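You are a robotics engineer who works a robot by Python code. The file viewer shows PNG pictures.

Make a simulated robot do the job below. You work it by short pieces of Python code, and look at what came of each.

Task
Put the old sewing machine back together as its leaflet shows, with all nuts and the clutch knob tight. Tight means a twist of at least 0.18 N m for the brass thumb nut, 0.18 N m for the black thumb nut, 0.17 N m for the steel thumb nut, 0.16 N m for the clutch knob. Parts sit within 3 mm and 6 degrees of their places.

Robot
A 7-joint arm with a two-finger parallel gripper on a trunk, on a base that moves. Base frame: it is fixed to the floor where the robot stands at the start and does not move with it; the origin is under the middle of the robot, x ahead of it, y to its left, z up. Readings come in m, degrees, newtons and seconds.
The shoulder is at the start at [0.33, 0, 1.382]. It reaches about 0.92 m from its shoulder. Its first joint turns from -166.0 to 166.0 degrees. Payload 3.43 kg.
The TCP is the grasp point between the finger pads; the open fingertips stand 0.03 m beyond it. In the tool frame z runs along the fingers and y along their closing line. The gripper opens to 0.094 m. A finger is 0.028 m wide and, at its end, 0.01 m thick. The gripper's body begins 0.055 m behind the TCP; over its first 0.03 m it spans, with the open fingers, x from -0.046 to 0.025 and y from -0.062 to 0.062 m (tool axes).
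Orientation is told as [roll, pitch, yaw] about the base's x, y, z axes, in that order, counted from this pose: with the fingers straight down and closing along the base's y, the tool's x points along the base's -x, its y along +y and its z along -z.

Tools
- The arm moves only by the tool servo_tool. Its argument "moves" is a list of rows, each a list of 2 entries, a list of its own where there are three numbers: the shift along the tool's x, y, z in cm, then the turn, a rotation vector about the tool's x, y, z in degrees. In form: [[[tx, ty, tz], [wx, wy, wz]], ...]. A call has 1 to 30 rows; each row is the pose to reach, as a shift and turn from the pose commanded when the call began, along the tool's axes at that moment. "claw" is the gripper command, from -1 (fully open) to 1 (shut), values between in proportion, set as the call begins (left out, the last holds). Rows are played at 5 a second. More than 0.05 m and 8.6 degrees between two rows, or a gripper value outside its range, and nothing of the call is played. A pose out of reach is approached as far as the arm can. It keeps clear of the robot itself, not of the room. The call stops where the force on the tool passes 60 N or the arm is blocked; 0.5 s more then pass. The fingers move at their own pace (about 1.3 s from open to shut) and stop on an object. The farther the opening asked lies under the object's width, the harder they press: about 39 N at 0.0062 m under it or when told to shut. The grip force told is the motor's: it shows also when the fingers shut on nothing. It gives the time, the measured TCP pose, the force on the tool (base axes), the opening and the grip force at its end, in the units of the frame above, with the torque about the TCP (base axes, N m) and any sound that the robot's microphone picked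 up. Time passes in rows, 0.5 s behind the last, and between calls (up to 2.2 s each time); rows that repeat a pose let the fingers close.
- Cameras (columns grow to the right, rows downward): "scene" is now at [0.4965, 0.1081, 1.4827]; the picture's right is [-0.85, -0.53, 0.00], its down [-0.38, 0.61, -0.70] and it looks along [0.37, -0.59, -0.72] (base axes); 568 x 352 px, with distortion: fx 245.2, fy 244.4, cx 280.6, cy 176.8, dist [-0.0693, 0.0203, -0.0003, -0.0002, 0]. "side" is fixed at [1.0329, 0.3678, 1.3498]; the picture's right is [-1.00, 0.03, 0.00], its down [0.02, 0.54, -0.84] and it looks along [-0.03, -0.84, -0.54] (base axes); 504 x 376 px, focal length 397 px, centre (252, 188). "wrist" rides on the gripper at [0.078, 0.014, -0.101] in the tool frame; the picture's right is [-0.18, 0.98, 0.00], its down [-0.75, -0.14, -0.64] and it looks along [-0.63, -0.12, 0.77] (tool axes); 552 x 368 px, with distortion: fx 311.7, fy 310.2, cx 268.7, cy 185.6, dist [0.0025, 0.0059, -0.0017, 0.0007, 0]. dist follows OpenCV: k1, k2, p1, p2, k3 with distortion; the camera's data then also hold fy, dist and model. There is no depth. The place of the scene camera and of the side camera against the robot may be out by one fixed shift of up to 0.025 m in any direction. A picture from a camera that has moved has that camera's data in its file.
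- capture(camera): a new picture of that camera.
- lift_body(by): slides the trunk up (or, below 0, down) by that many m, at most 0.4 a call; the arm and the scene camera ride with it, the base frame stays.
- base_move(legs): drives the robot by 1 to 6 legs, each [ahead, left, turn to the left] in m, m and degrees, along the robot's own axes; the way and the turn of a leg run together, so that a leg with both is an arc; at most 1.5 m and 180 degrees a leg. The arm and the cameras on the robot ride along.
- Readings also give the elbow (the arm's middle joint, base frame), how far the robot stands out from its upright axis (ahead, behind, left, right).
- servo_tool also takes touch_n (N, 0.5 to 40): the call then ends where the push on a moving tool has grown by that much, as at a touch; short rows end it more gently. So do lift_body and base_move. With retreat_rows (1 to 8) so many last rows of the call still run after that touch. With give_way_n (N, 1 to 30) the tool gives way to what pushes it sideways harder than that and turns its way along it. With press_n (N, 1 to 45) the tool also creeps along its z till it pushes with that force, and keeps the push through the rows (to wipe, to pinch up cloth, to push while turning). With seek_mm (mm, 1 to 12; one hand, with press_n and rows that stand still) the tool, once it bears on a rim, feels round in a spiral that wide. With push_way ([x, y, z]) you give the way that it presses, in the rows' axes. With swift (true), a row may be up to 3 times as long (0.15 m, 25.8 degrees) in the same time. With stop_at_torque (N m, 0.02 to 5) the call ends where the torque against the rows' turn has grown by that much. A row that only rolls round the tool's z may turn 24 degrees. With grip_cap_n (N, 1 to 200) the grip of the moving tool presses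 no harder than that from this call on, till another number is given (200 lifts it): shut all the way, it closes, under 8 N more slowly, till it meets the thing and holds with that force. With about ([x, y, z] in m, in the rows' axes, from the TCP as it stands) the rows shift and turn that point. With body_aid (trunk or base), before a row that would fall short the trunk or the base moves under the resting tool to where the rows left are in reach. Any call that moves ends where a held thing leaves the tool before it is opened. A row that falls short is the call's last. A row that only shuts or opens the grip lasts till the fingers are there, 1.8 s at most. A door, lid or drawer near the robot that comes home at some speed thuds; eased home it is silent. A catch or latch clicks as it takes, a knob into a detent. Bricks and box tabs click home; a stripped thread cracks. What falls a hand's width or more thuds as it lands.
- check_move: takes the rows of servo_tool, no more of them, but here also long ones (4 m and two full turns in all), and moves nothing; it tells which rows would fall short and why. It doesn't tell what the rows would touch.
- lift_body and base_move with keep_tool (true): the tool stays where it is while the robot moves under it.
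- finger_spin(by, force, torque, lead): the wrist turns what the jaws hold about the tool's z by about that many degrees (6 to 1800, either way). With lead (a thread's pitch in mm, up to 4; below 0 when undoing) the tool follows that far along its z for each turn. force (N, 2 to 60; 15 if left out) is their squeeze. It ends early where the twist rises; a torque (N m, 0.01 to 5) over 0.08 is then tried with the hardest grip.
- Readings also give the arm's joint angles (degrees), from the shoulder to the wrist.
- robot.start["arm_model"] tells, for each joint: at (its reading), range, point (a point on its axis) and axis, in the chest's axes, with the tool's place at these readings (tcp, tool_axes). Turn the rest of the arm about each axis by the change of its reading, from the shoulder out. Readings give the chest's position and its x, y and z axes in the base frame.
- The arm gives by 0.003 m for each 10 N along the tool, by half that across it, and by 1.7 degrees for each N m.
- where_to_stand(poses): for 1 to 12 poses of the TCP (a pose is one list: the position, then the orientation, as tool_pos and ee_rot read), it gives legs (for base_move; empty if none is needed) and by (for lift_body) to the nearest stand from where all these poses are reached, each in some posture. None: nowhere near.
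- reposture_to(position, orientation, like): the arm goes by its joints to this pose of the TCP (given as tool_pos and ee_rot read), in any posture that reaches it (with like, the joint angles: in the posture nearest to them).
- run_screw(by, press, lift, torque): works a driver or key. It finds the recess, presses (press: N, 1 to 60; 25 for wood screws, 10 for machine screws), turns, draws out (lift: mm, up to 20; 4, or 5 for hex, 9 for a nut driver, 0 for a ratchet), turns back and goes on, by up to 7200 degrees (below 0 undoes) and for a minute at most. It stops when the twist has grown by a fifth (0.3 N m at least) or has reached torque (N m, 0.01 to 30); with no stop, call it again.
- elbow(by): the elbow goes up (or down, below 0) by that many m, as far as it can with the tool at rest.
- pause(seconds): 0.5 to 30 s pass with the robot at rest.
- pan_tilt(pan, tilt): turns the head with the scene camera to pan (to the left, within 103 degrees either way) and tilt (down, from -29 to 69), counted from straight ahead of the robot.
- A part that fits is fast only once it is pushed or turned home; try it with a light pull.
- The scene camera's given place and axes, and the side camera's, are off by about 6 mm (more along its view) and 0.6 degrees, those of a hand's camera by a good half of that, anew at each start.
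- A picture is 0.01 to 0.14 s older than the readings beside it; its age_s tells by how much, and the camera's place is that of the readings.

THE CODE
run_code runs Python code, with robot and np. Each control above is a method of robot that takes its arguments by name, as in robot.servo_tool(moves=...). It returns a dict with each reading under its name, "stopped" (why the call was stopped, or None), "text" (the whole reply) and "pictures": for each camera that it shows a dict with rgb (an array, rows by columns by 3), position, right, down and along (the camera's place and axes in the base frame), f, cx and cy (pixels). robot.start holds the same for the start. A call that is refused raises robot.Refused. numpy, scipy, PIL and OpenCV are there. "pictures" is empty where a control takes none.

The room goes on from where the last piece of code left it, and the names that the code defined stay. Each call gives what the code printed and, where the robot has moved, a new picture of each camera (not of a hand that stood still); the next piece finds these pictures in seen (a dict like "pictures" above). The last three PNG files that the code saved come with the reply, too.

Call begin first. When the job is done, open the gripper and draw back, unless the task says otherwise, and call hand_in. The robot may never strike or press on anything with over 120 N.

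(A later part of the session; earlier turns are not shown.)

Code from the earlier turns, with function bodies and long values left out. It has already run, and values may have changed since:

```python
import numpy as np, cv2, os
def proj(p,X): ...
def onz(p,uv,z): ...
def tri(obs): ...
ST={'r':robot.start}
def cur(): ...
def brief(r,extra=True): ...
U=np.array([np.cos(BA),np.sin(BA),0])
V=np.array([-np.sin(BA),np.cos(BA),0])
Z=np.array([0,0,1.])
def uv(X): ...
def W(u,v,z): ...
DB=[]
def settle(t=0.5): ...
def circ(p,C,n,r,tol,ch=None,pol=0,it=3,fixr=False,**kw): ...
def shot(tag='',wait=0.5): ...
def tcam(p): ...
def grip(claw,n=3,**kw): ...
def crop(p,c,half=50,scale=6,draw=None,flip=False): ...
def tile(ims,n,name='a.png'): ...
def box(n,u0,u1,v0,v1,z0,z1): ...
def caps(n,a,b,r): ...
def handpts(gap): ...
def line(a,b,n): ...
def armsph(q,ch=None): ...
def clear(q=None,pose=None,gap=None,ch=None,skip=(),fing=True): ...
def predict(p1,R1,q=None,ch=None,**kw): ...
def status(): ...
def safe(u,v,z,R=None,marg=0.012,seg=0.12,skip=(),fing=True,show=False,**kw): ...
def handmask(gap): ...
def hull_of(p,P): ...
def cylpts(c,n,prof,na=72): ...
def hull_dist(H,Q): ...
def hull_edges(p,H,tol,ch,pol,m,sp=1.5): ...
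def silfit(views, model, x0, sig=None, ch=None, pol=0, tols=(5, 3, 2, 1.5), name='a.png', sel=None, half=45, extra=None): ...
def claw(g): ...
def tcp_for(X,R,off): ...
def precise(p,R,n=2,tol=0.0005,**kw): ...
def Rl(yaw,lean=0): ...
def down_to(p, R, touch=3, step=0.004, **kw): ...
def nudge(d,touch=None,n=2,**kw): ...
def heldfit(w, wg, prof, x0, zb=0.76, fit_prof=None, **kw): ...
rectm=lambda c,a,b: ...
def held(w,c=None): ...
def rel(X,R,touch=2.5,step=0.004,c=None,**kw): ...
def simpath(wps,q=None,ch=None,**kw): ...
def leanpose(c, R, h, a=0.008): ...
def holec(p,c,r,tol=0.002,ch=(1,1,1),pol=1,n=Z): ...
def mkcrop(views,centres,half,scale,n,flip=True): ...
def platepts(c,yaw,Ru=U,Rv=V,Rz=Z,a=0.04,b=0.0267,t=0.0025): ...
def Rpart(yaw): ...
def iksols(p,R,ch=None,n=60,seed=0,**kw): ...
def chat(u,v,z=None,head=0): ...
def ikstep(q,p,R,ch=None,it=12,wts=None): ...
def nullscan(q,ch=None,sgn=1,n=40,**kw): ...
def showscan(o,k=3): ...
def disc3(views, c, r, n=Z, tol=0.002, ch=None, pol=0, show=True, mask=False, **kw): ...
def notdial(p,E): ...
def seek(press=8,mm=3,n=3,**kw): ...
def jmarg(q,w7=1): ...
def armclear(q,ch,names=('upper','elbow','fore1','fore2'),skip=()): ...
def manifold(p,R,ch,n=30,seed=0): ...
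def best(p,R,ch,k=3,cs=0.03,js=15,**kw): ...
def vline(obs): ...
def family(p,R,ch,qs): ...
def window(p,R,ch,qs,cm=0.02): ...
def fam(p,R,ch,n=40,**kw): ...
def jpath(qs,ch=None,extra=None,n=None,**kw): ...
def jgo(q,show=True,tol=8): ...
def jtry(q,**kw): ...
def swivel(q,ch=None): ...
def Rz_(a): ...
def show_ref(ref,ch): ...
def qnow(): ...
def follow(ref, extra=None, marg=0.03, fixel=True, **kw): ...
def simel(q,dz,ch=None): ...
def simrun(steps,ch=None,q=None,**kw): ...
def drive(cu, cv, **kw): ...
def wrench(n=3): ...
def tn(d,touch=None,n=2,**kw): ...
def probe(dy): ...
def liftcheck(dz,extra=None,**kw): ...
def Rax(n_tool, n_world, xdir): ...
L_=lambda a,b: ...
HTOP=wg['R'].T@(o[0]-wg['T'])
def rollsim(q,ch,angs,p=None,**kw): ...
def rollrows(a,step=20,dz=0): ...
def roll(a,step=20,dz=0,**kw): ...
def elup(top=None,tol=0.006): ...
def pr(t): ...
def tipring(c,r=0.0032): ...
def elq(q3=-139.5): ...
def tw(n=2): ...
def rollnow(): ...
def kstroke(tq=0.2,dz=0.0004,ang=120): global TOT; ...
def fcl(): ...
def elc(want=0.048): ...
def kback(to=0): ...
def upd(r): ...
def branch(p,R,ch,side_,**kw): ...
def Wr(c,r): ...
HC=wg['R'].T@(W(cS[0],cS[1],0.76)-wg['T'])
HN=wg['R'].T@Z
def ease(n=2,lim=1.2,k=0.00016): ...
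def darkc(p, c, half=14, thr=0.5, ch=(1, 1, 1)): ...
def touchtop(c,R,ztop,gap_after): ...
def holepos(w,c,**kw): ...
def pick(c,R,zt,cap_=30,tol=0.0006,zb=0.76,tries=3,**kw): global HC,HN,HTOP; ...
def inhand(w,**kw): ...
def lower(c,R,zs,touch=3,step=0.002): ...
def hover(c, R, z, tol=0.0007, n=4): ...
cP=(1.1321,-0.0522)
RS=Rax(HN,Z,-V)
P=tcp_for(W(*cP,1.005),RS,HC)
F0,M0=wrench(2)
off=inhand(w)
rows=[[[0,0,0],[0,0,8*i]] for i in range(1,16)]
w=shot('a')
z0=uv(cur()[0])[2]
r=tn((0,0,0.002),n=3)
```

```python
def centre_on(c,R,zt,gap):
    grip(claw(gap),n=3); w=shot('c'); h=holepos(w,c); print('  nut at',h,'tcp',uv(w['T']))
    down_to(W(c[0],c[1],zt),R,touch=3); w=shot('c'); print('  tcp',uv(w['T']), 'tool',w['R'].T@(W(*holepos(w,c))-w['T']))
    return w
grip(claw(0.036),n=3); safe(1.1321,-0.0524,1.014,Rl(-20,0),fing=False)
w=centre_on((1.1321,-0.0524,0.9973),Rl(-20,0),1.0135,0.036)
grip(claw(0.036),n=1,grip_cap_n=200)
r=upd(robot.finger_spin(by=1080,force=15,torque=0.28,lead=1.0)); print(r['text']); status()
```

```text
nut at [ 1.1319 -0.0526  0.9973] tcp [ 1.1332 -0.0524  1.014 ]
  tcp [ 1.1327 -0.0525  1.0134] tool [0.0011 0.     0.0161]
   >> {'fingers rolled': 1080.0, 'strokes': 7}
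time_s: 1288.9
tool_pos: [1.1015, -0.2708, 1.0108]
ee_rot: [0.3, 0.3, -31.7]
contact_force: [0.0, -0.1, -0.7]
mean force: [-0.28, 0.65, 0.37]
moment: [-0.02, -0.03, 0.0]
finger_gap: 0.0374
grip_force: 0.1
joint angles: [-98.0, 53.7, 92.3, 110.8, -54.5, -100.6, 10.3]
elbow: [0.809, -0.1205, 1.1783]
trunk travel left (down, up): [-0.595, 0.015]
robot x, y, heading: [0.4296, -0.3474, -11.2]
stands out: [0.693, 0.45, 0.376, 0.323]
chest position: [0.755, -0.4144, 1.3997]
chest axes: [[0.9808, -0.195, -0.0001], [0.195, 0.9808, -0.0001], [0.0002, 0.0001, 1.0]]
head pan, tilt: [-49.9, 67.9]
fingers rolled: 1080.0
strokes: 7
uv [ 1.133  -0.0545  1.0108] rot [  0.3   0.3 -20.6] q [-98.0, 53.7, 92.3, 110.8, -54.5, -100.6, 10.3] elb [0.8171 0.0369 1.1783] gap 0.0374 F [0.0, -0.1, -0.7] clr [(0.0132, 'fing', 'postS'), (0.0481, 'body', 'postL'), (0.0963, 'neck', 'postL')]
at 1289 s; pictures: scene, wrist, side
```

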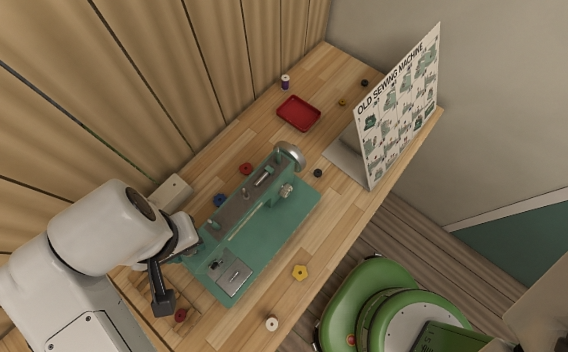

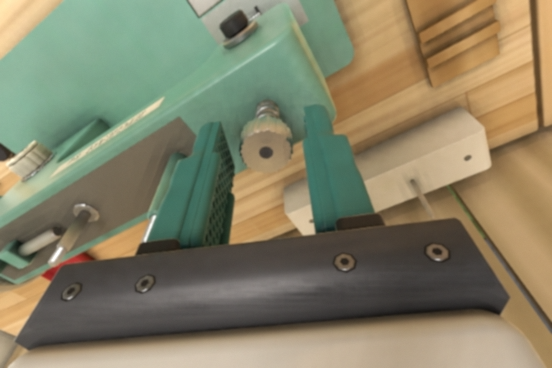

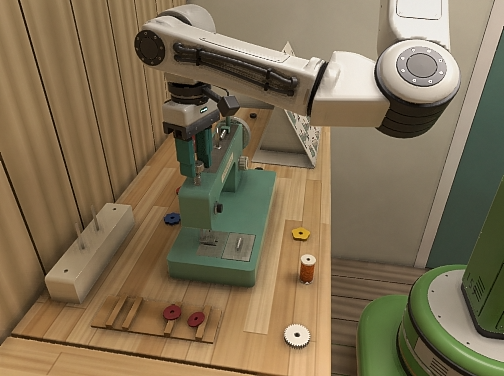

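```python
w=shot('c'); q=darkc(w,(1.1321,-0.0524,0.994))[0]
for z in (0.997,0.994,0.991): print(uv(onz(w,q,z)))
upd(robot.elbow(by=0.05))
w=shot('c'); down_to(W(1.1321,-0.0524,1.0108),Rl(-20,0),touch=3); status()
r=upd(robot.finger_spin(by=1080,force=15,torque=0.28,lead=1.0)); print(r['stopped']); status()
```

```text
[ 1.1303 -0.051   0.997 ]
[ 1.1319 -0.0521  0.994 ]
[ 1.1336 -0.0531  0.991 ]
uv [ 1.131  -0.0543  1.0098] rot [ -0.   -0.1 -19.8] q [-96.6, 61.5, 98.1, 110.2, -60.5, -92.7, 4.6] elb [0.8205 0.0619 1.2181] gap 0.0374 F [1.0, 0.3, 0.2] clr [(0.0126, 'fing', 'postS'), (0.0474, 'body', 'postL'), (0.096, 'neck', 'postL')]
   >> {'fingers rolled': 205.0, 'strokes': 5}
the twist at the wrist rose to the torque asked for
uv [ 1.1313 -0.0527  1.0091] rot [  0.    0.  -46.4] q [-96.7, 60.9, 98.0, 109.8, -60.2, -92.8, 31.8] elb [0.8191 0.0614 1.2153] gap 0.0357 F [0.0, -0.4, 0.4] clr [(0.0132, 'fing', 'postS'), (0.0508, 'body', 'postL'), (0.0938, 'neck', 'postL')]
at 1325 s; pictures: scene, wrist, side
```

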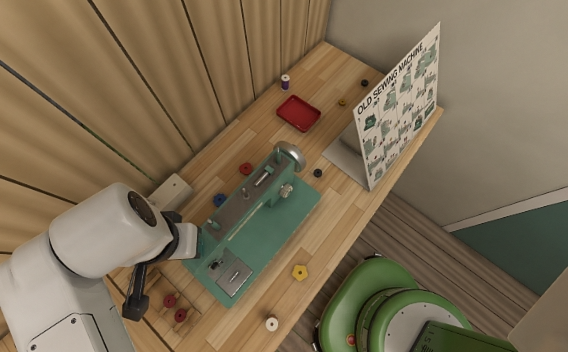

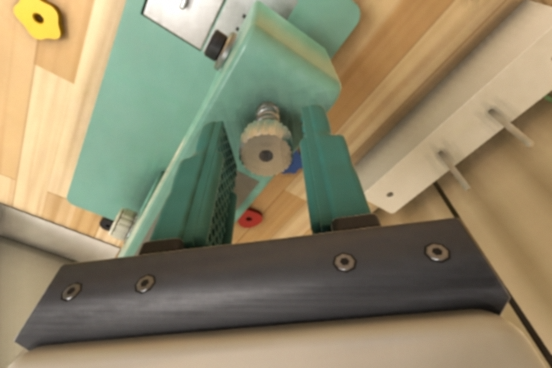

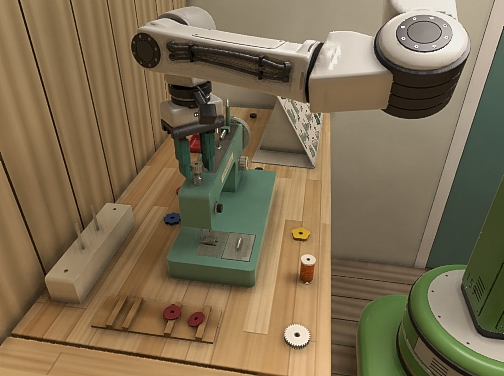

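```python
def yawnow():
    R=cur()[1]; return np.degrees(np.arctan2(-R[:,0]@V,-R[:,0]@U))
def verify(want=0.26,step=0.7,n=10,gap=0.04):
    global F0,M0
    F0,M0=wrench(3); grip(1,n=4,grip_cap_n=35); ease(); y0=yawnow(); print('  start',tw(2))
    for i in range(n):
        upd(robot.servo_tool(moves=[[[0,0,0],[0,0,step]]]*2)); F,tz,M=tw(3); print('  turned',round(y0-yawnow(),1),'twist',tz,F)
        if -tz>want: break
    grip(claw(gap),n=3,grip_cap_n=200); return -tz
verify()
w=shot('c'); q=darkc(w,(1.1321,-0.0524,0.993))[0]
for z in (0.995,0.993,0.991): print(uv(onz(w,q,z)))
```

```text
start (array([-0.5, -0.4,  1.5]), 0.015, array([ 0.02, -0.02, -0.01]))
  turned 0.7 twist -0.083 [-0.6 -0.9  1.3]
  turned 1.5 twist -0.11 [-0.5 -0.9  1.3]
  turned 1.9 twist -0.103 [-0.6 -0.9  1.4]
  turned 2.9 twist -0.093 [-0.4 -0.9  1.2]
  turned 3.4 twist -0.1 [-0.2 -0.9  1.2]
  turned 4.2 twist -0.087 [-2.5  1.   1.4]
  turned 4.9 twist -0.09 [-0.7 -0.3  1.3]
  turned 5.6 twist -0.12 [-0.4 -0.7  1.1]
  turned 6.4 twist -0.107 [-0.4 -0.8  1.3]
  turned 6.9 twist -0.093 [-0.5 -0.9  1. ]
[ 1.1314 -0.0506  0.995 ]
[ 1.132  -0.0518  0.993 ]
[ 1.1326 -0.0531  0.991 ]
at 1352 s; pictures: scene, wrist, side
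```

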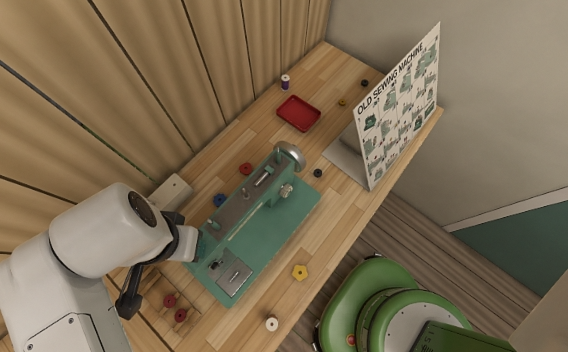

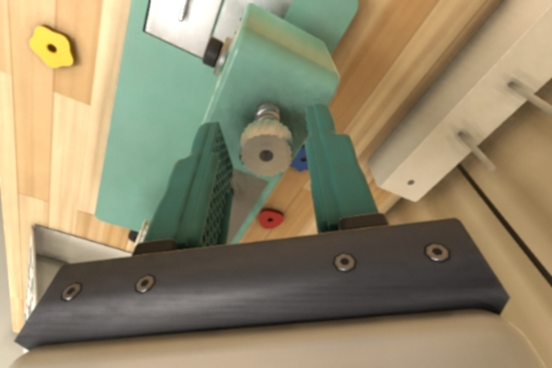

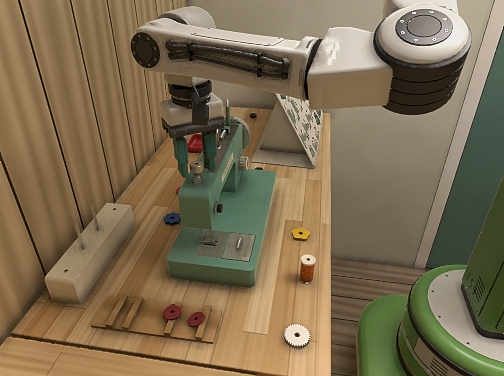

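```python
def verify(want=0.26,step=1.5,n=25,gap=0.04):
    global F0,M0
    F0,M0=wrench(3); r=grip(1,n=5,grip_cap_n=39); ease(); y0=yawnow(); print('  start',tw(2),r['finger_gap'],r['grip_force']); tz=0
    for i in range(n):
        s_=step if -tz<0.14 else 0.5
        r=upd(robot.servo_tool(moves=[[[0,0,0],[0,0,s_]]]*2)); F,tz,M=tw(2); print('  turned',round(y0-yawnow(),1),'twist',tz,F,r['finger_gap'],r['grip_force'])
        if -tz>want: break
    grip(claw(gap),n=3,grip_cap_n=200); return -tz
verify()
```

```text
start (array([-0.1, -0.1, -0. ]), -0.013, array([0.  , 0.01, 0.01])) 0.0234 39.1
  turned 1.5 twist -0.123 [-0.7 -0.4 -0.1] 0.0234 39.0
  turned 2.8 twist -0.153 [-1.1 -0.8 -0.1] 0.0234 39.1
  turned 3.3 twist -0.103 [2.2 1.5 0. ] 0.0234 39.3
  turned 4.8 twist -0.143 [ 2.6  1.2 -0.5] 0.0234 39.6
  turned 5.3 twist -0.103 [-0.8 -0.6 -0.3] 0.0234 39.5
  turned 7.0 twist -0.108 [-1. -1.  1.] 0.0234 38.7
  turned 8.3 twist -0.128 [-1.  -0.8 -0.1] 0.0234 38.8
  turned 9.8 twist -0.128 [-0.9 -0.7 -0.2] 0.0234 39.0
  turned 11.4 twist -0.123 [-3.   1.1  0.2] 0.0234 39.2
  turned 12.9 twist -0.113 [-3.4  1.4  0.2] 0.0234 39.1
  turned 14.3 twist -0.128 [-1.2 -0.4 -0.3] 0.0234 38.8
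  turned 15.9 twist -0.128 [-1.2 -0.8 -0.2] 0.0234 38.7
  turned 17.2 twist -0.123 [-0.9 -0.9 -0.1] 0.0234 38.7
  turned 18.8 twist -0.128 [ 1.9  1.3 -0.1] 0.0234 38.7
  turned 20.5 twist -0.113 [-0.9 -0.1 -0.2] 0.0234 39.2
  turned 21.9 twist -0.143 [-1.1 -0.9 -0.3] 0.0234 39.1
  turned 22.2 twist -0.103 [-1.  -0.7 -0.3] 0.0234 38.8
  turned 23.7 twist -0.133 [-1.3 -0.9 -0.3] 0.0234 38.7
  turned 25.2 twist -0.148 [ 2.   1.3 -0.2] 0.0233 39.3
  turned 25.8 twist -0.123 [-0.4 -0.5 -0. ] 0.0235 39.1
  turned 27.4 twist -0.163 [-0.9 -0.5  0.1] 0.0237 38.5
  turned 27.9 twist -0.128 [-1.  -0.8 -0.5] 0.0237 39.2
  turned 29.2 twist -0.138 [-1.1 -0.6 -0.2] 0.0237 38.9
  turned 30.6 twist -0.158 [-1.  -0.7 -0.3] 0.0237 38.5
  turned 31.3 twist -0.108 [-1.1 -1.   0. ] 0.0237 39.1
at 1398 s; pictures: scene, wrist, side
```

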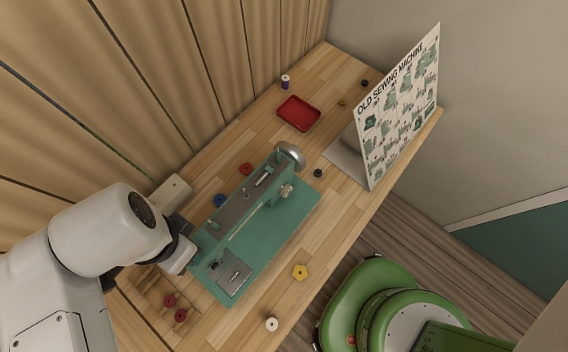

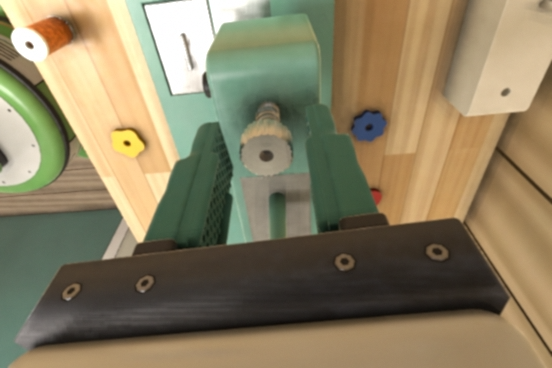

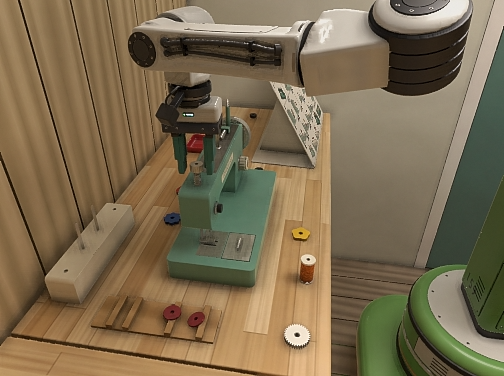

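```python
def tighten(want=0.25,n=16,gap=0.04,deg=10,regrip=True):
    global F0,M0
    if regrip:
        F0,M0=wrench(3); r=grip(1,n=5,grip_cap_n=39); ease()
    y0=yawnow(); tz=0
    for i in range(n):
        if qnow()[6]>155: print('  wrist at its end'); break
        d=deg if -tz<want-0.05 else deg/2.5
        r=upd(robot.servo_tool(moves=[[[0,0,0],[0,0,d*k/10]] for k in range(1,11)],stop_at_torque=0.25)); m=float((np.array(r['moment'])-M0)@cur()[1][:,2]); F,tz,M=tw(2)
        print('  turned',round((y0-yawnow())%360,1),'twist',round(m,2),tz,F,r['finger_gap'],'STOP' if r['stopped'] else '')
        if -tz>want or r['stopped']: break
    return -tz
grip(claw(0.04),n=1); r=roll(-120); status()
tighten()
```

```text
uv [ 1.1311 -0.0529  1.0084] rot [ 0.1 -0.2 35.3] q [-98.5, 53.4, 92.5, 110.5, -54.3, -100.1, -45.1] elb [0.8145 0.0387 1.1766] gap 0.0396 F [-0.5, 0.6, 0.8] clr [(0.0157, 'fing', 'postS'), (0.0465, 'body', 'postL'), (0.095, 'neck', 'postL')]
  turned 10.3 twist 0.11 0.052 [2.3 1.  1. ] 0.0225 
  turned 14.4 twist 0.03 0.012 [-0.9 -0.4  1.1] 0.0223 STOP
at 1410 s; pictures: scene, wrist, side
```

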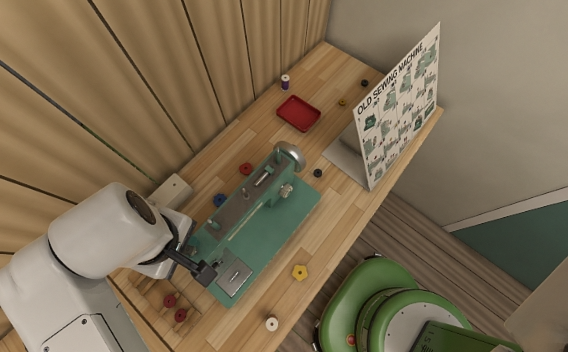

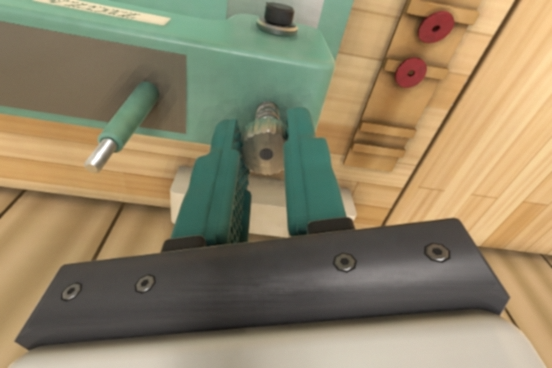

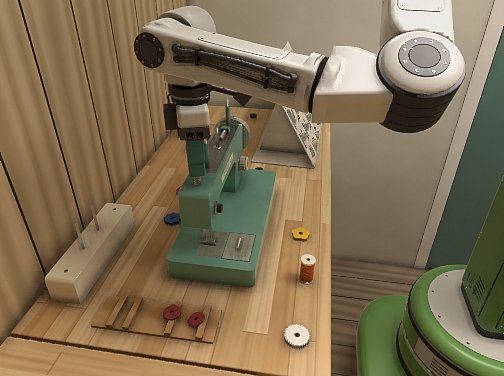

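```python
y0=yawnow()
for i in range(10):
    r=upd(robot.servo_tool(moves=[[[0,0,0],[0,0,0.6]]]*2)); m=float((np.array(r['moment'])-M0)@cur()[1][:,2]); F,tz,M=tw(3); print('  turned',round(y0-yawnow(),1),'twist',round(m,2),tz,F,r['finger_gap'],r['grip_force'])
    if -tz>0.25: break
```

```text
turned 0.3 twist -0.14 -0.127 [-1.  -0.8  1.2] 0.0223 38.7
  turned 0.9 twist -0.18 -0.14 [-0.8 -0.9  1. ] 0.0223 38.7
  turned 1.5 twist -0.26 -0.127 [-0.6 -0.8  0.9] 0.0223 39.3
  turned 1.9 twist -0.2 -0.143 [-0.8 -0.8  1.1] 0.0223 38.8
  turned 2.7 twist -0.26 -0.133 [-0.5 -0.8  1.2] 0.0223 38.8
  turned 3.2 twist -0.21 -0.147 [-1.1 -1.   1.2] 0.0223 39.1
  turned 4.1 twist -0.27 -0.137 [-0.8 -0.6 -0.1] 0.0223 39.1
  turned 4.3 twist -0.16 -0.147 [-0.8 -0.8  1.1] 0.0223 39.0
  turned 5.1 twist -0.26 -0.17 [ 1.3 -2.5  1.2] 0.0223 39.0
  turned 5.5 twist -0.23 -0.123 [-0.5 -1.   0.9] 0.0223 38.3
at 1431 s; pictures: scene, wrist, side
```

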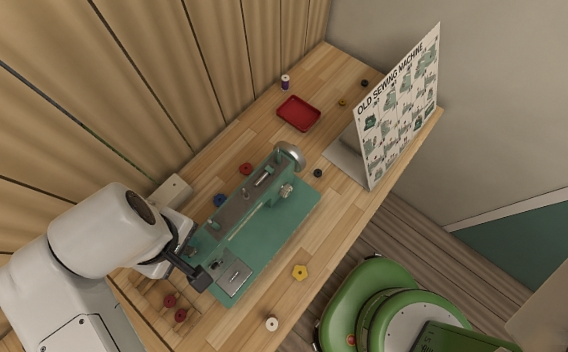

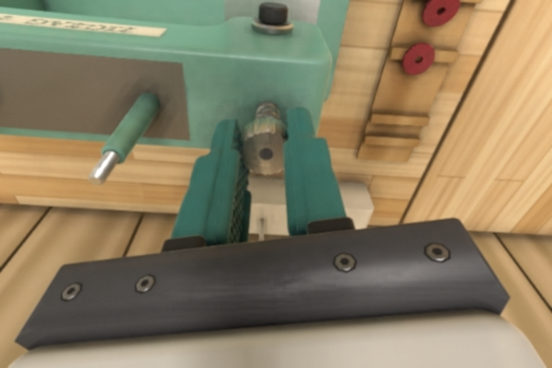

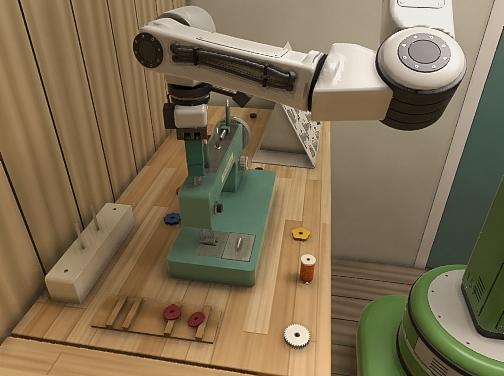

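```python
y0=yawnow(); tz=-0.135
for i in range(40):
    d=3 if -tz<0.19 else 1.0
    r=upd(robot.servo_tool(moves=[[[0,0,0],[0,0,d*k/4]] for k in range(1,5)])); m=float((np.array(r['moment'])-M0)@cur()[1][:,2]); settle(1.0); F,tz,M=tw(2); print('  turned',round(y0-yawnow(),1),'twist',round(m,2),tz,F,r['finger_gap'],r['grip_force'])
    if -tz>0.24: break
```

```text
turned 3.1 twist -0.44 -0.123 [-0.7 -1.2  1. ] 0.0223 39.3
  turned 5.9 twist -0.47 -0.118 [-0.9 -0.8  1.3] 0.0223 39.3
  turned 9.0 twist -0.51 -0.158 [-0.9 -1.   0.9] 0.0223 39.0
  turned 12.0 twist -0.45 -0.148 [2.3 1.6 1. ] 0.0223 39.2
  turned 15.3 twist -0.46 -0.148 [-0.8 -0.5  0.8] 0.0223 39.7
  turned 18.0 twist -0.45 -0.143 [ 1.8 -2.5  1.2] 0.0223 38.9
  turned 21.1 twist -0.44 -0.143 [-1.5 -0.5  0.7] 0.0223 38.5
  turned 24.3 twist -0.44 -0.138 [ 0.7 -3.2  0.5] 0.0223 38.7
  turned 27.1 twist -0.46 -0.153 [ 1.  -2.8  0.4] 0.0223 38.7
  turned 30.3 twist -0.54 -0.158 [ 1.1 -1.9  0.9] 0.0223 38.4
  turned 32.9 twist -0.5 -0.148 [-0.8 -1.4  1.1] 0.0223 38.2
  turned 36.2 twist -0.51 -0.163 [ 1.2 -2.8 -0.2] 0.0224 38.8
  turned 39.0 twist -0.45 -0.143 [-1.7 -4.4  0.1] 0.0224 38.8
  turned 42.5 twist -0.53 -0.178 [-1.2 -4.5  0.6] 0.0224 38.5
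  turned 45.2 twist -0.56 -0.159 [-0.6 -0.9  1. ] 0.0224 39.4
  turned 48.2 twist -0.52 -0.203 [-1.  -1.3 -0.2] 0.0224 39.6
  turned 49.0 twist -0.35 -0.158 [-3.4 -2.9 -0.4] 0.0224 38.8
  turned 52.1 twist -0.42 -0.174 [-1.7 -3.4 -0.2] 0.0224 38.7
  turned 55.1 twist -0.53 -0.169 [ 1.4 -2.6 -0.3] 0.0227 39.6
  turned 58.0 twist -0.51 -0.214 [-1.3 -4.   0.3] 0.0224 39.1
  turned 58.9 twist -0.31 -0.243 [ 0.4 -2.7  0.1] 0.0224 38.6
at 1493 s; pictures: scene, wrist, side
```

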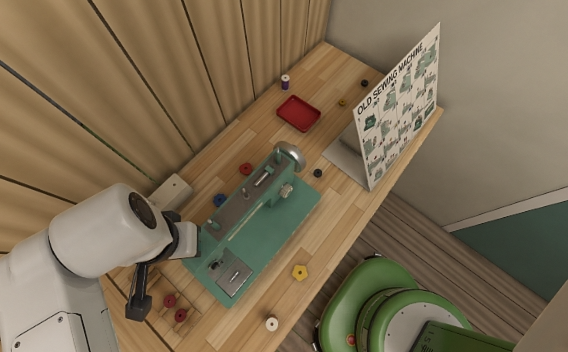

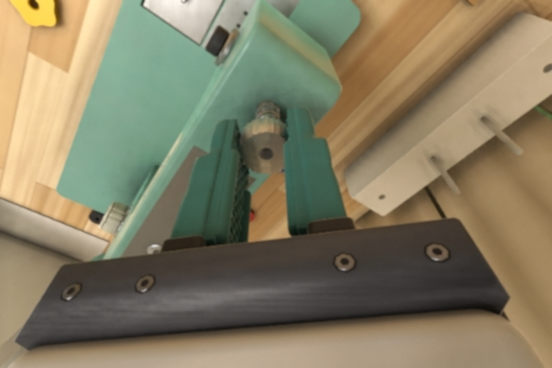

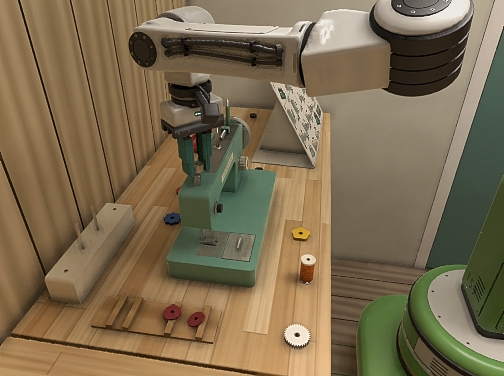

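```python
a0=shot('k',wait=0.5); ys=[]
for i in range(6):
    r=settle(1.5); ys.append((r['time_s'],round(float((np.array(r['moment'])-M0)@cur()[1][:,2]),2),round(yawnow(),2)))
print(ys)
a0=shot('k'); y0=yawnow()
ims=[a0]
for k in range(2):
    upd(robot.servo_tool(moves=[[[0,0,0],[0,0,3*k_/6]] for k_ in range(1,7)])); ys=[]
    for i in range(8):
        r=ST['r']; ys.append((r['time_s'],round(float((np.array(r['moment'])-M0)@cur()[1][:,2]),2),round(y0-yawnow(),2))); settle(0.5)
    print(ys); ims.append(shot('k'))
tile([crop(p,(265,143),32,8) for p in ims],3)
```

```text
[(1495.3, -0.19, np.float64(-43.84)), (1496.8, -0.22, np.float64(-43.94)), (1498.3, -0.2, np.float64(-43.94)), (1499.8, -0.19, np.float64(-43.74)), (1501.3, -0.18, np.float64(-43.74)), (1502.8, -0.23, np.float64(-43.84))]
[(1504.7, -0.54, np.float64(2.2)), (1505.2, -0.23, np.float64(2.7)), (1505.7, -0.28, np.float64(2.9)), (1506.2, -0.2, np.float64(3.1)), (1506.8, -0.26, np.float64(3.1)), (1507.3, -0.31, np.float64(3.1)), (1507.8, -0.28, np.float64(2.9)), (1508.3, -0.27, np.float64(2.9))]
[(1510.7, -0.61, np.float64(5.2)), (1511.2, -0.56, np.float64(5.3)), (1511.7, -0.48, np.float64(5.4)), (1512.2, -0.53, np.float64(5.4)), (1512.7, -0.46, np.float64(5.5)), (1513.2, -0.48, np.float64(5.5)), (1513.7, -0.44, np.float64(5.5)), (1514.2, -0.46, np.float64(5.6))]
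at 1515 s; pictures: scene, wrist, side, a.png
```

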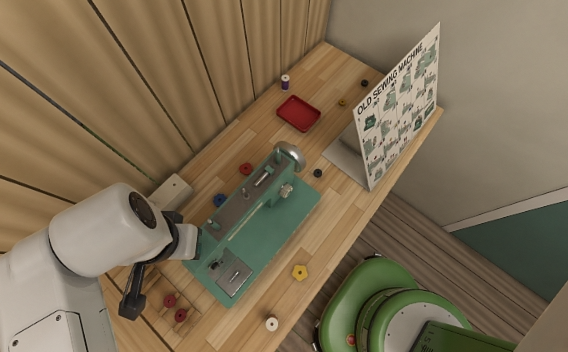

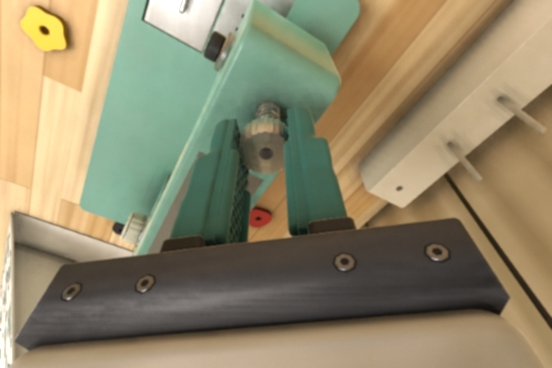

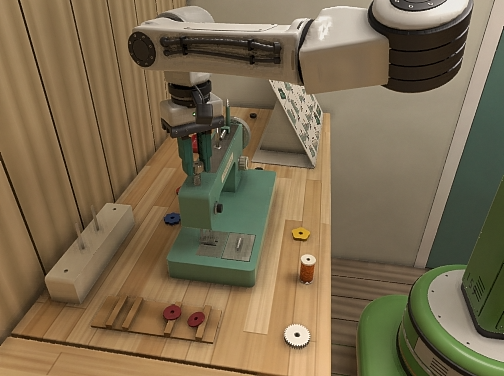

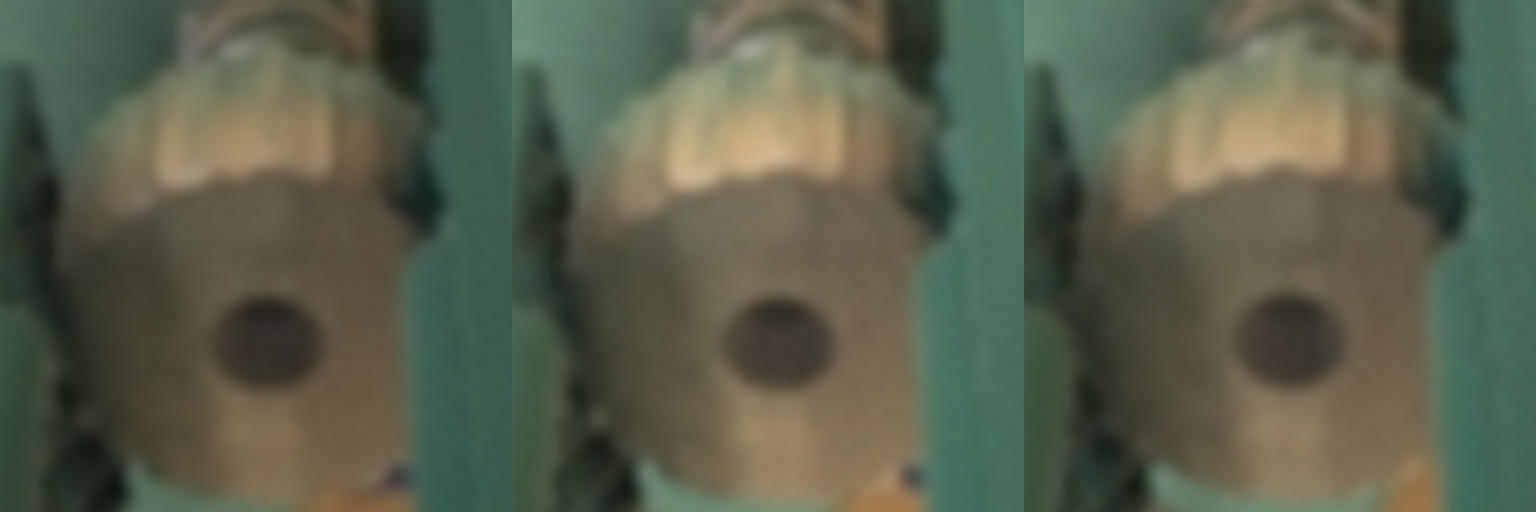

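```python
upd(robot.servo_tool(moves=[[[0,0,0],[0,0,-0.6]]]*2)); grip(claw(0.05),n=4,grip_cap_n=200); nudge((0,0,0.06),n=4)
caps('postS',(1.1321,-0.0523,0.95),(1.1321,-0.0523,0.983),0.0125)
safe(1.1325,-0.06,1.09,Rl(-30,0)); safe(1.1325,-0.208,1.09,Rl(-30,0))
PC=[]
for yaw,z in [(-170,1.045),(-90,1.06),(0,1.045),(70,1.06)]:
    safe(1.1325,-0.208,z,Rl(yaw,0)); PC.append(shot('pc')); print(qnow(),clear(qnow())[0])
c0=W(1.1325,-0.208,0.98); cs=[proj(p,c0) for p in PC]
tile([crop(p,c,45,6,[(c0,(255,0,0))]) for p,c in zip(PC,cs)],2)
```

```text
[-70.1  83.6 111.6 122.3 -72.7 -75.5 114.1] (0.0309, 'fing', 'postC')
[-74.5  73.3 102.8 123.7 -69.2 -89.2  38.6] (0.043, 'fing', 'postC')
[-78.   62.6  98.8 122.9 -62.4 -97.8 -45.5] (0.0309, 'fing', 'postC')
[ -77.3   63.1   97.2  124.   -63.4  -99.4 -116.4] (0.0417, 'fing', 'postC')
at 1539 s; pictures: scene, wrist, side, a.png
```

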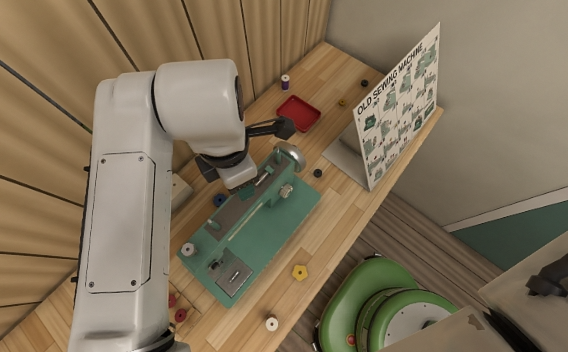

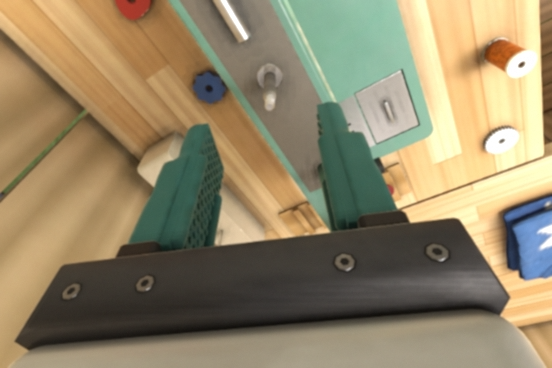

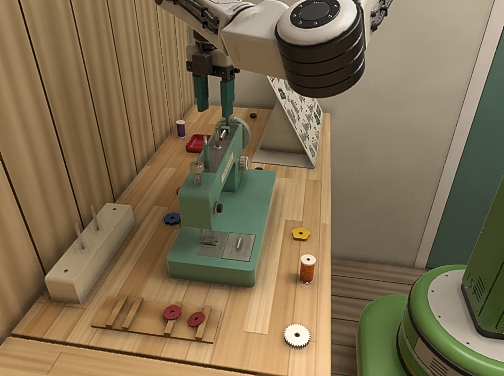

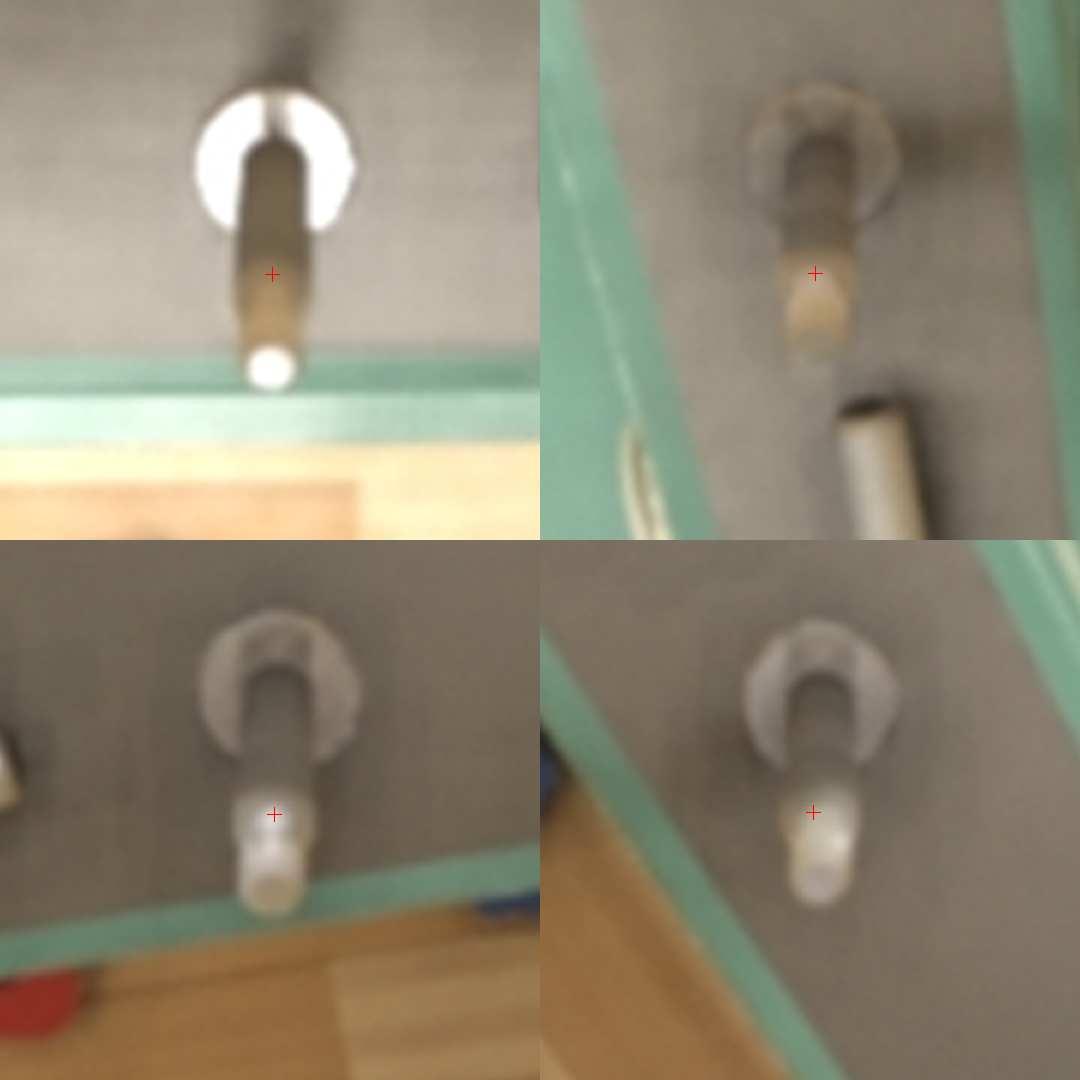

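```python
f_=mkcrop(PC,cs,45,6,2,flip=False)
X,e=tri([f_(0,271,368),f_(1,818,343),f_(2,271,891),f_(3,820,885)]); print('tip',uv(X),e)
X2,e=tri([f_(0,275,167),f_(1,823,160),f_(2,280,692),f_(3,822,700)]); print('collar',uv(X2),e)
caps('postC',(1.1325,-0.208,0.95),(1.1325,-0.208,0.995),0.004)
safe(1.1325,-0.208,1.10,Rl(0,0))
simrun([(1.0,0.02,1.09,Rl(0,0)),(0.9243,0.1068,1.0,Rl(0,0)),(0.9243,0.1068,0.85,Rl(0,0)),(0.9243,0.1068,0.85,Rl(90,0)),(0.9243,0.1068,0.792,Rl(0,0))],gap=0.06,skip=('bench',))
```

```text
tip [ 1.1321 -0.2078  0.997 ] [1.0838 1.7339 0.3392 0.6562]
collar [ 1.132  -0.2078  0.9506] [1.4296 1.791  0.0991 0.6429]
   (1.0, 0.02, 1.09) [-117.   86.  105.  122.  -78.  -79.   -6.] 0.0 (0.0528, 'fing', 'postL') [0.6828 0.0817 1.3629] (0.3173, 'fore2', 'postS')
   (0.9243, 0.1068, 1.0) [-128.   81.  114.  106.  -74.  -70.   17.] 0.0 (0.1378, 'fing', 'arm') [0.624  0.0461 1.3286] (0.3384, 'fore2', 'arm')
   (0.9243, 0.1068, 0.85) [-124.   67.  123.   88.  -65.  -59.   22.] 0.0 (0.0695, 'fing', 'sidetable') [0.659  0.0315 1.2377] (0.2431, 'fore2', 'shirt')
   (0.9243, 0.1068, 0.85) [-134.   54.  110.   89.  -53.  -73.  -58.] 0.0001 (0.0681, 'fing', 'sidetable') [ 0.644  -0.026   1.1724] (0.2417, 'fore2', 'shirt')
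   (0.9243, 0.1068, 0.792) [-122.   62.  125.   78.  -64.  -54.   26.] 0.0 (0.0371, 'fing', 'sidetable') [0.6812 0.0227 1.205 ] (0.1935, 'fore2', 'shirt')
at 1542 s; pictures: scene, wrist, side
```

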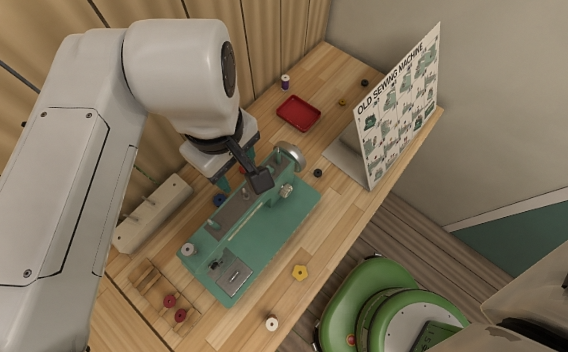

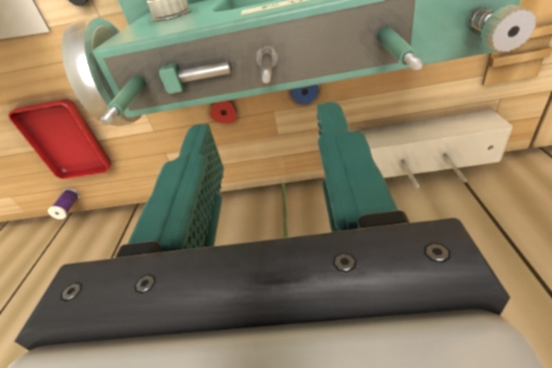

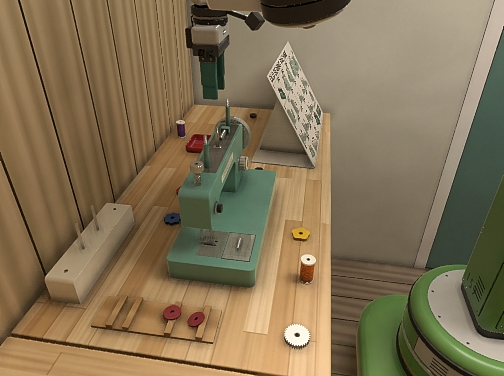

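```python
cPC=(1.1321,-0.2078)
box('rod',1.122,1.143,-0.283,-0.235,0.95,0.968)
safe(1.03,0.0,1.10,Rl(0,0),claw=claw(0.065)); safe(0.93,0.1068,1.0,Rl(0,0))
GV=[]
for yaw,z in [(60,0.85),(-15,0.84),(-90,0.84)]:
    safe(0.9243,0.1068,z,Rl(yaw,0)); GV.append(shot('g')); print(qnow(),clear(qnow())[0])
c0=(0.9243,0.1068,0.769)
obs=[(p,darkc(p,c0)[0]) for p in GV]; X,e=tri(obs); cG=uv(X); print(cG,e)
tile([crop(p,proj(p,W(*c0)),60,4,[(Wr(cG,0.004),(255,0,0)),(Wr(cG,0.023),(255,0,0)),(Wr((cG[0],cG[1],0.76),0.023),(0,0,255))]) for p in GV],3)
```

```text
[-129.7   60.3  116.2   88.8  -57.9  -66.8  -32.8] (0.0606, 'fing', 'bench')
[-122.1   68.7  126.1   86.   -67.   -54.9   36.6] (0.0508, 'fing', 'bench')
[-118.2   72.4  130.6   86.1  -70.1  -50.2  108.3] (0.0492, 'fing', 'bench')
[0.9239 0.1068 0.7681] [1.0239 1.1194 0.2185]
at 1556 s; pictures: scene, wrist, side, a.png
```

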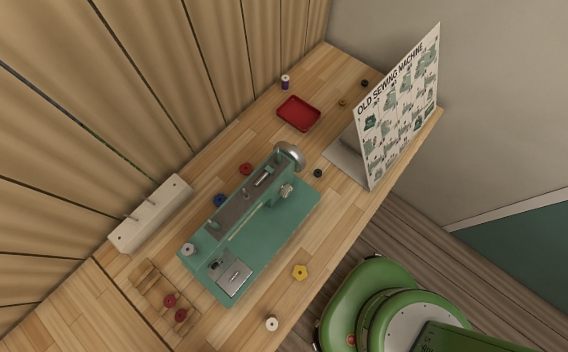

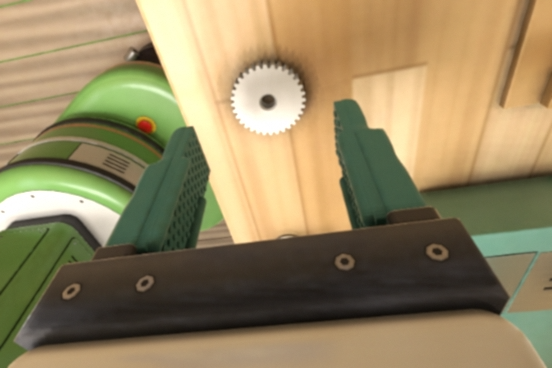

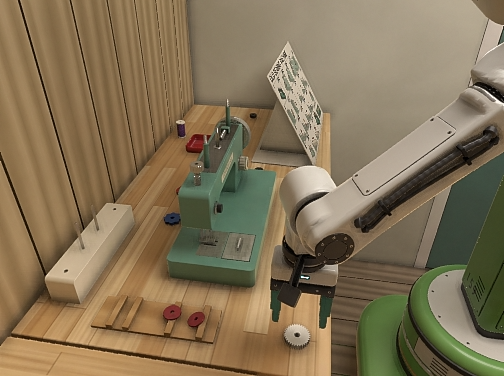

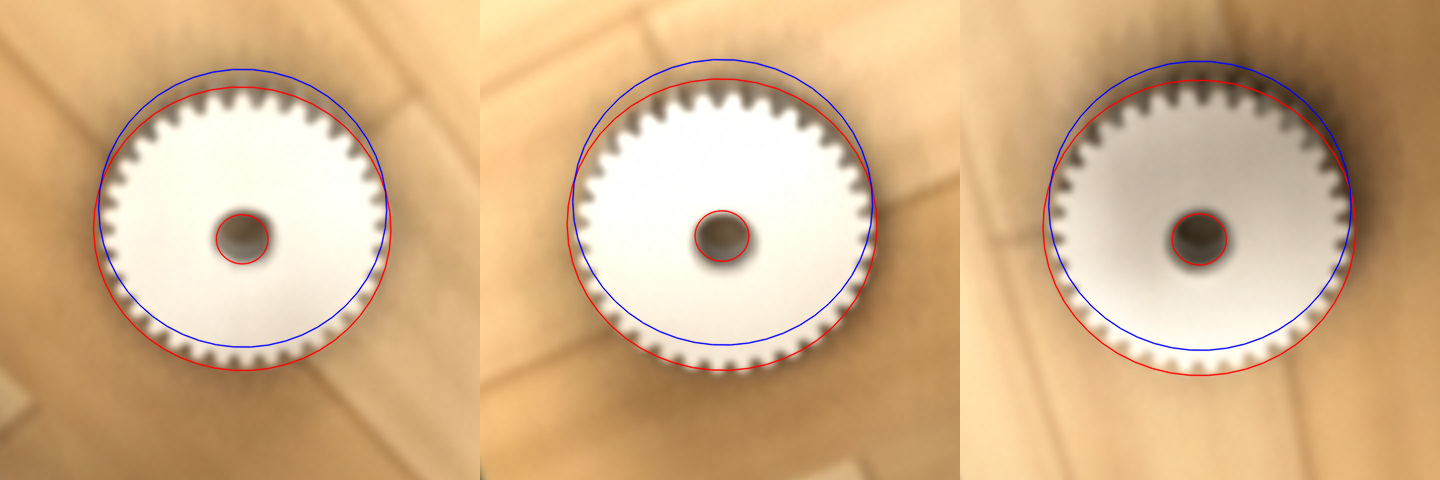

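```python
HR=0.0047
def holepos(w,c,r=None,**kw):
    c1=uv(onz(w,darkc(w,c,thr=0.6,**kw)[0],c[2]))
    if r is None: return c1
    o=circ(w,W(*c1),Z,r,0.0014,ch=kw.get('ch',(1,1,1)),pol=1,mask=False); return uv(o[0])
def inhand(w,**kw):
    p=tcam(w); return W(*holepos(p,uv(HTOP),**kw)) if abs(HN[2])>0.999 else None
R1=Rl(-60,0)
hG=touchtop(cG,R1,0.768,0.062)
print([holepos(p,(cG[0],cG[1],hG),r=HR) for p in GV])
wg,c=pick((cG[0],cG[1],hG),R1,0.7918,cap_=25,r=HR)
tile([crop(wg,proj(wg,W(*c)),65,5,[(Wr(c,HR),(255,0,0)),(Wr(c,0.0225),(255,0,0))])],1)
```

```text
touch True top 0.7706 F 1.09
[array([0.9226, 0.1058, 0.7706]), array([0.9236, 0.1073, 0.7706]), array([0.9242, 0.108 , 0.7706])]
centre [0.924  0.1084 0.7706]
  tool [-0.0003  0.0007  0.0218] dz -0.0006
gap 0.0411 grip 21.8 HC [-0.0008  0.0003  0.0329] HN [ 0.0003  0.005  -1.    ] F [-0.22, -0.23, 0.99]
at 1570 s; pictures: scene, wrist, side, a.png
```

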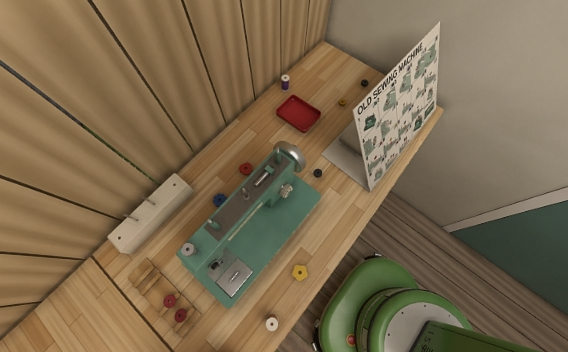

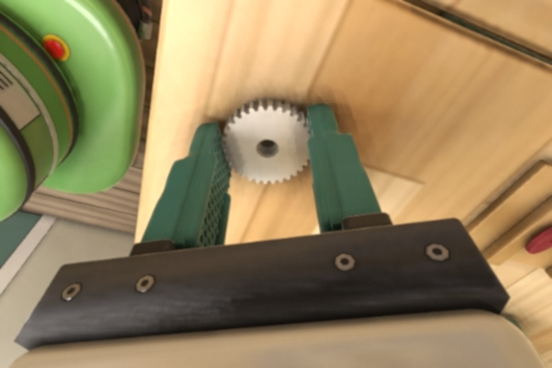

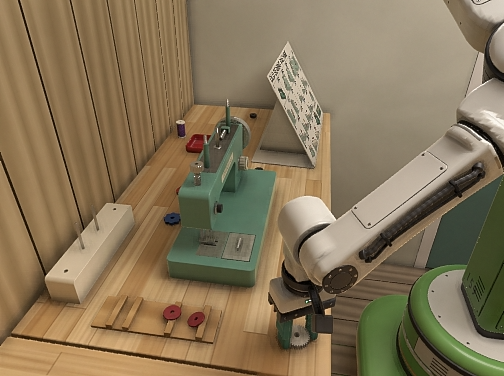

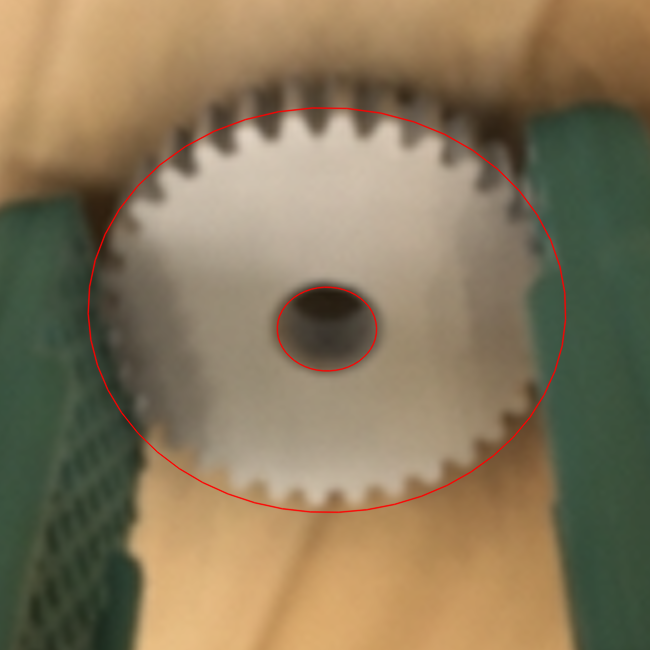

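```python
def over(c,R,ztip,zc=1.10):
    global F0,M0
    P=uv(tcp_for(W(c[0],c[1],ztip+0.02),R,HC)); safe(P[0],P[1],max(zc,P[2]),R); safe(*P,R,fing=False); w=shot('a'); e1=held(w)[:2]-np.array(c[:2])
    ih=holepos(tcam(w),uv(HTOP),r=HR); print('in hand',np.round((W(*ih)-HTOP)*1000,1),'held',held(w)); F0,M0=wrench(2)
    nudge((-e1[0]*0.5,-e1[1]*0.5,ztip+0.004-held(w)[2]),touch=3,n=5); w=shot('a'); print('held',held(w)); return w
def sink(c,zs,touch=3):
    # go down to these heights; half of the sideways error is taken out each time
    w=DB[-1]
    for z in zs:
        h=held(w); e=h[:2]-np.array(c[:2]); n=int(abs(h[2]-z)/0.002)+2
        r=nudge((-e[0]*0.5,-e[1]*0.5,z-h[2]),touch=touch,n=min(n,28)); w=shot('a'); print('  ',held(w),bool(r['stopped']),tw(1))
        if r['stopped']: break
    return r,w
safe(0.9243,0.1068,0.86,skip=('bench',)); safe(0.96,0.06,1.09,Rl(-80,0))
RS=Rax(HN,Z,V); w=over(cPC,RS,0.997)
r,w=sink(cPC,[0.990,0.975])
```

```text
in hand [-0.7  0.1  0. ] held [ 1.1324 -0.2083  1.0167]
held [ 1.1318 -0.2084  1.0006]
   [ 1.1323 -0.2089  0.9952] True (array([1.4, 1.5, 1.1]), -0.015, array([ 0.08, -0.05,  0.02]))
at 1583 s; pictures: scene, wrist, side
```

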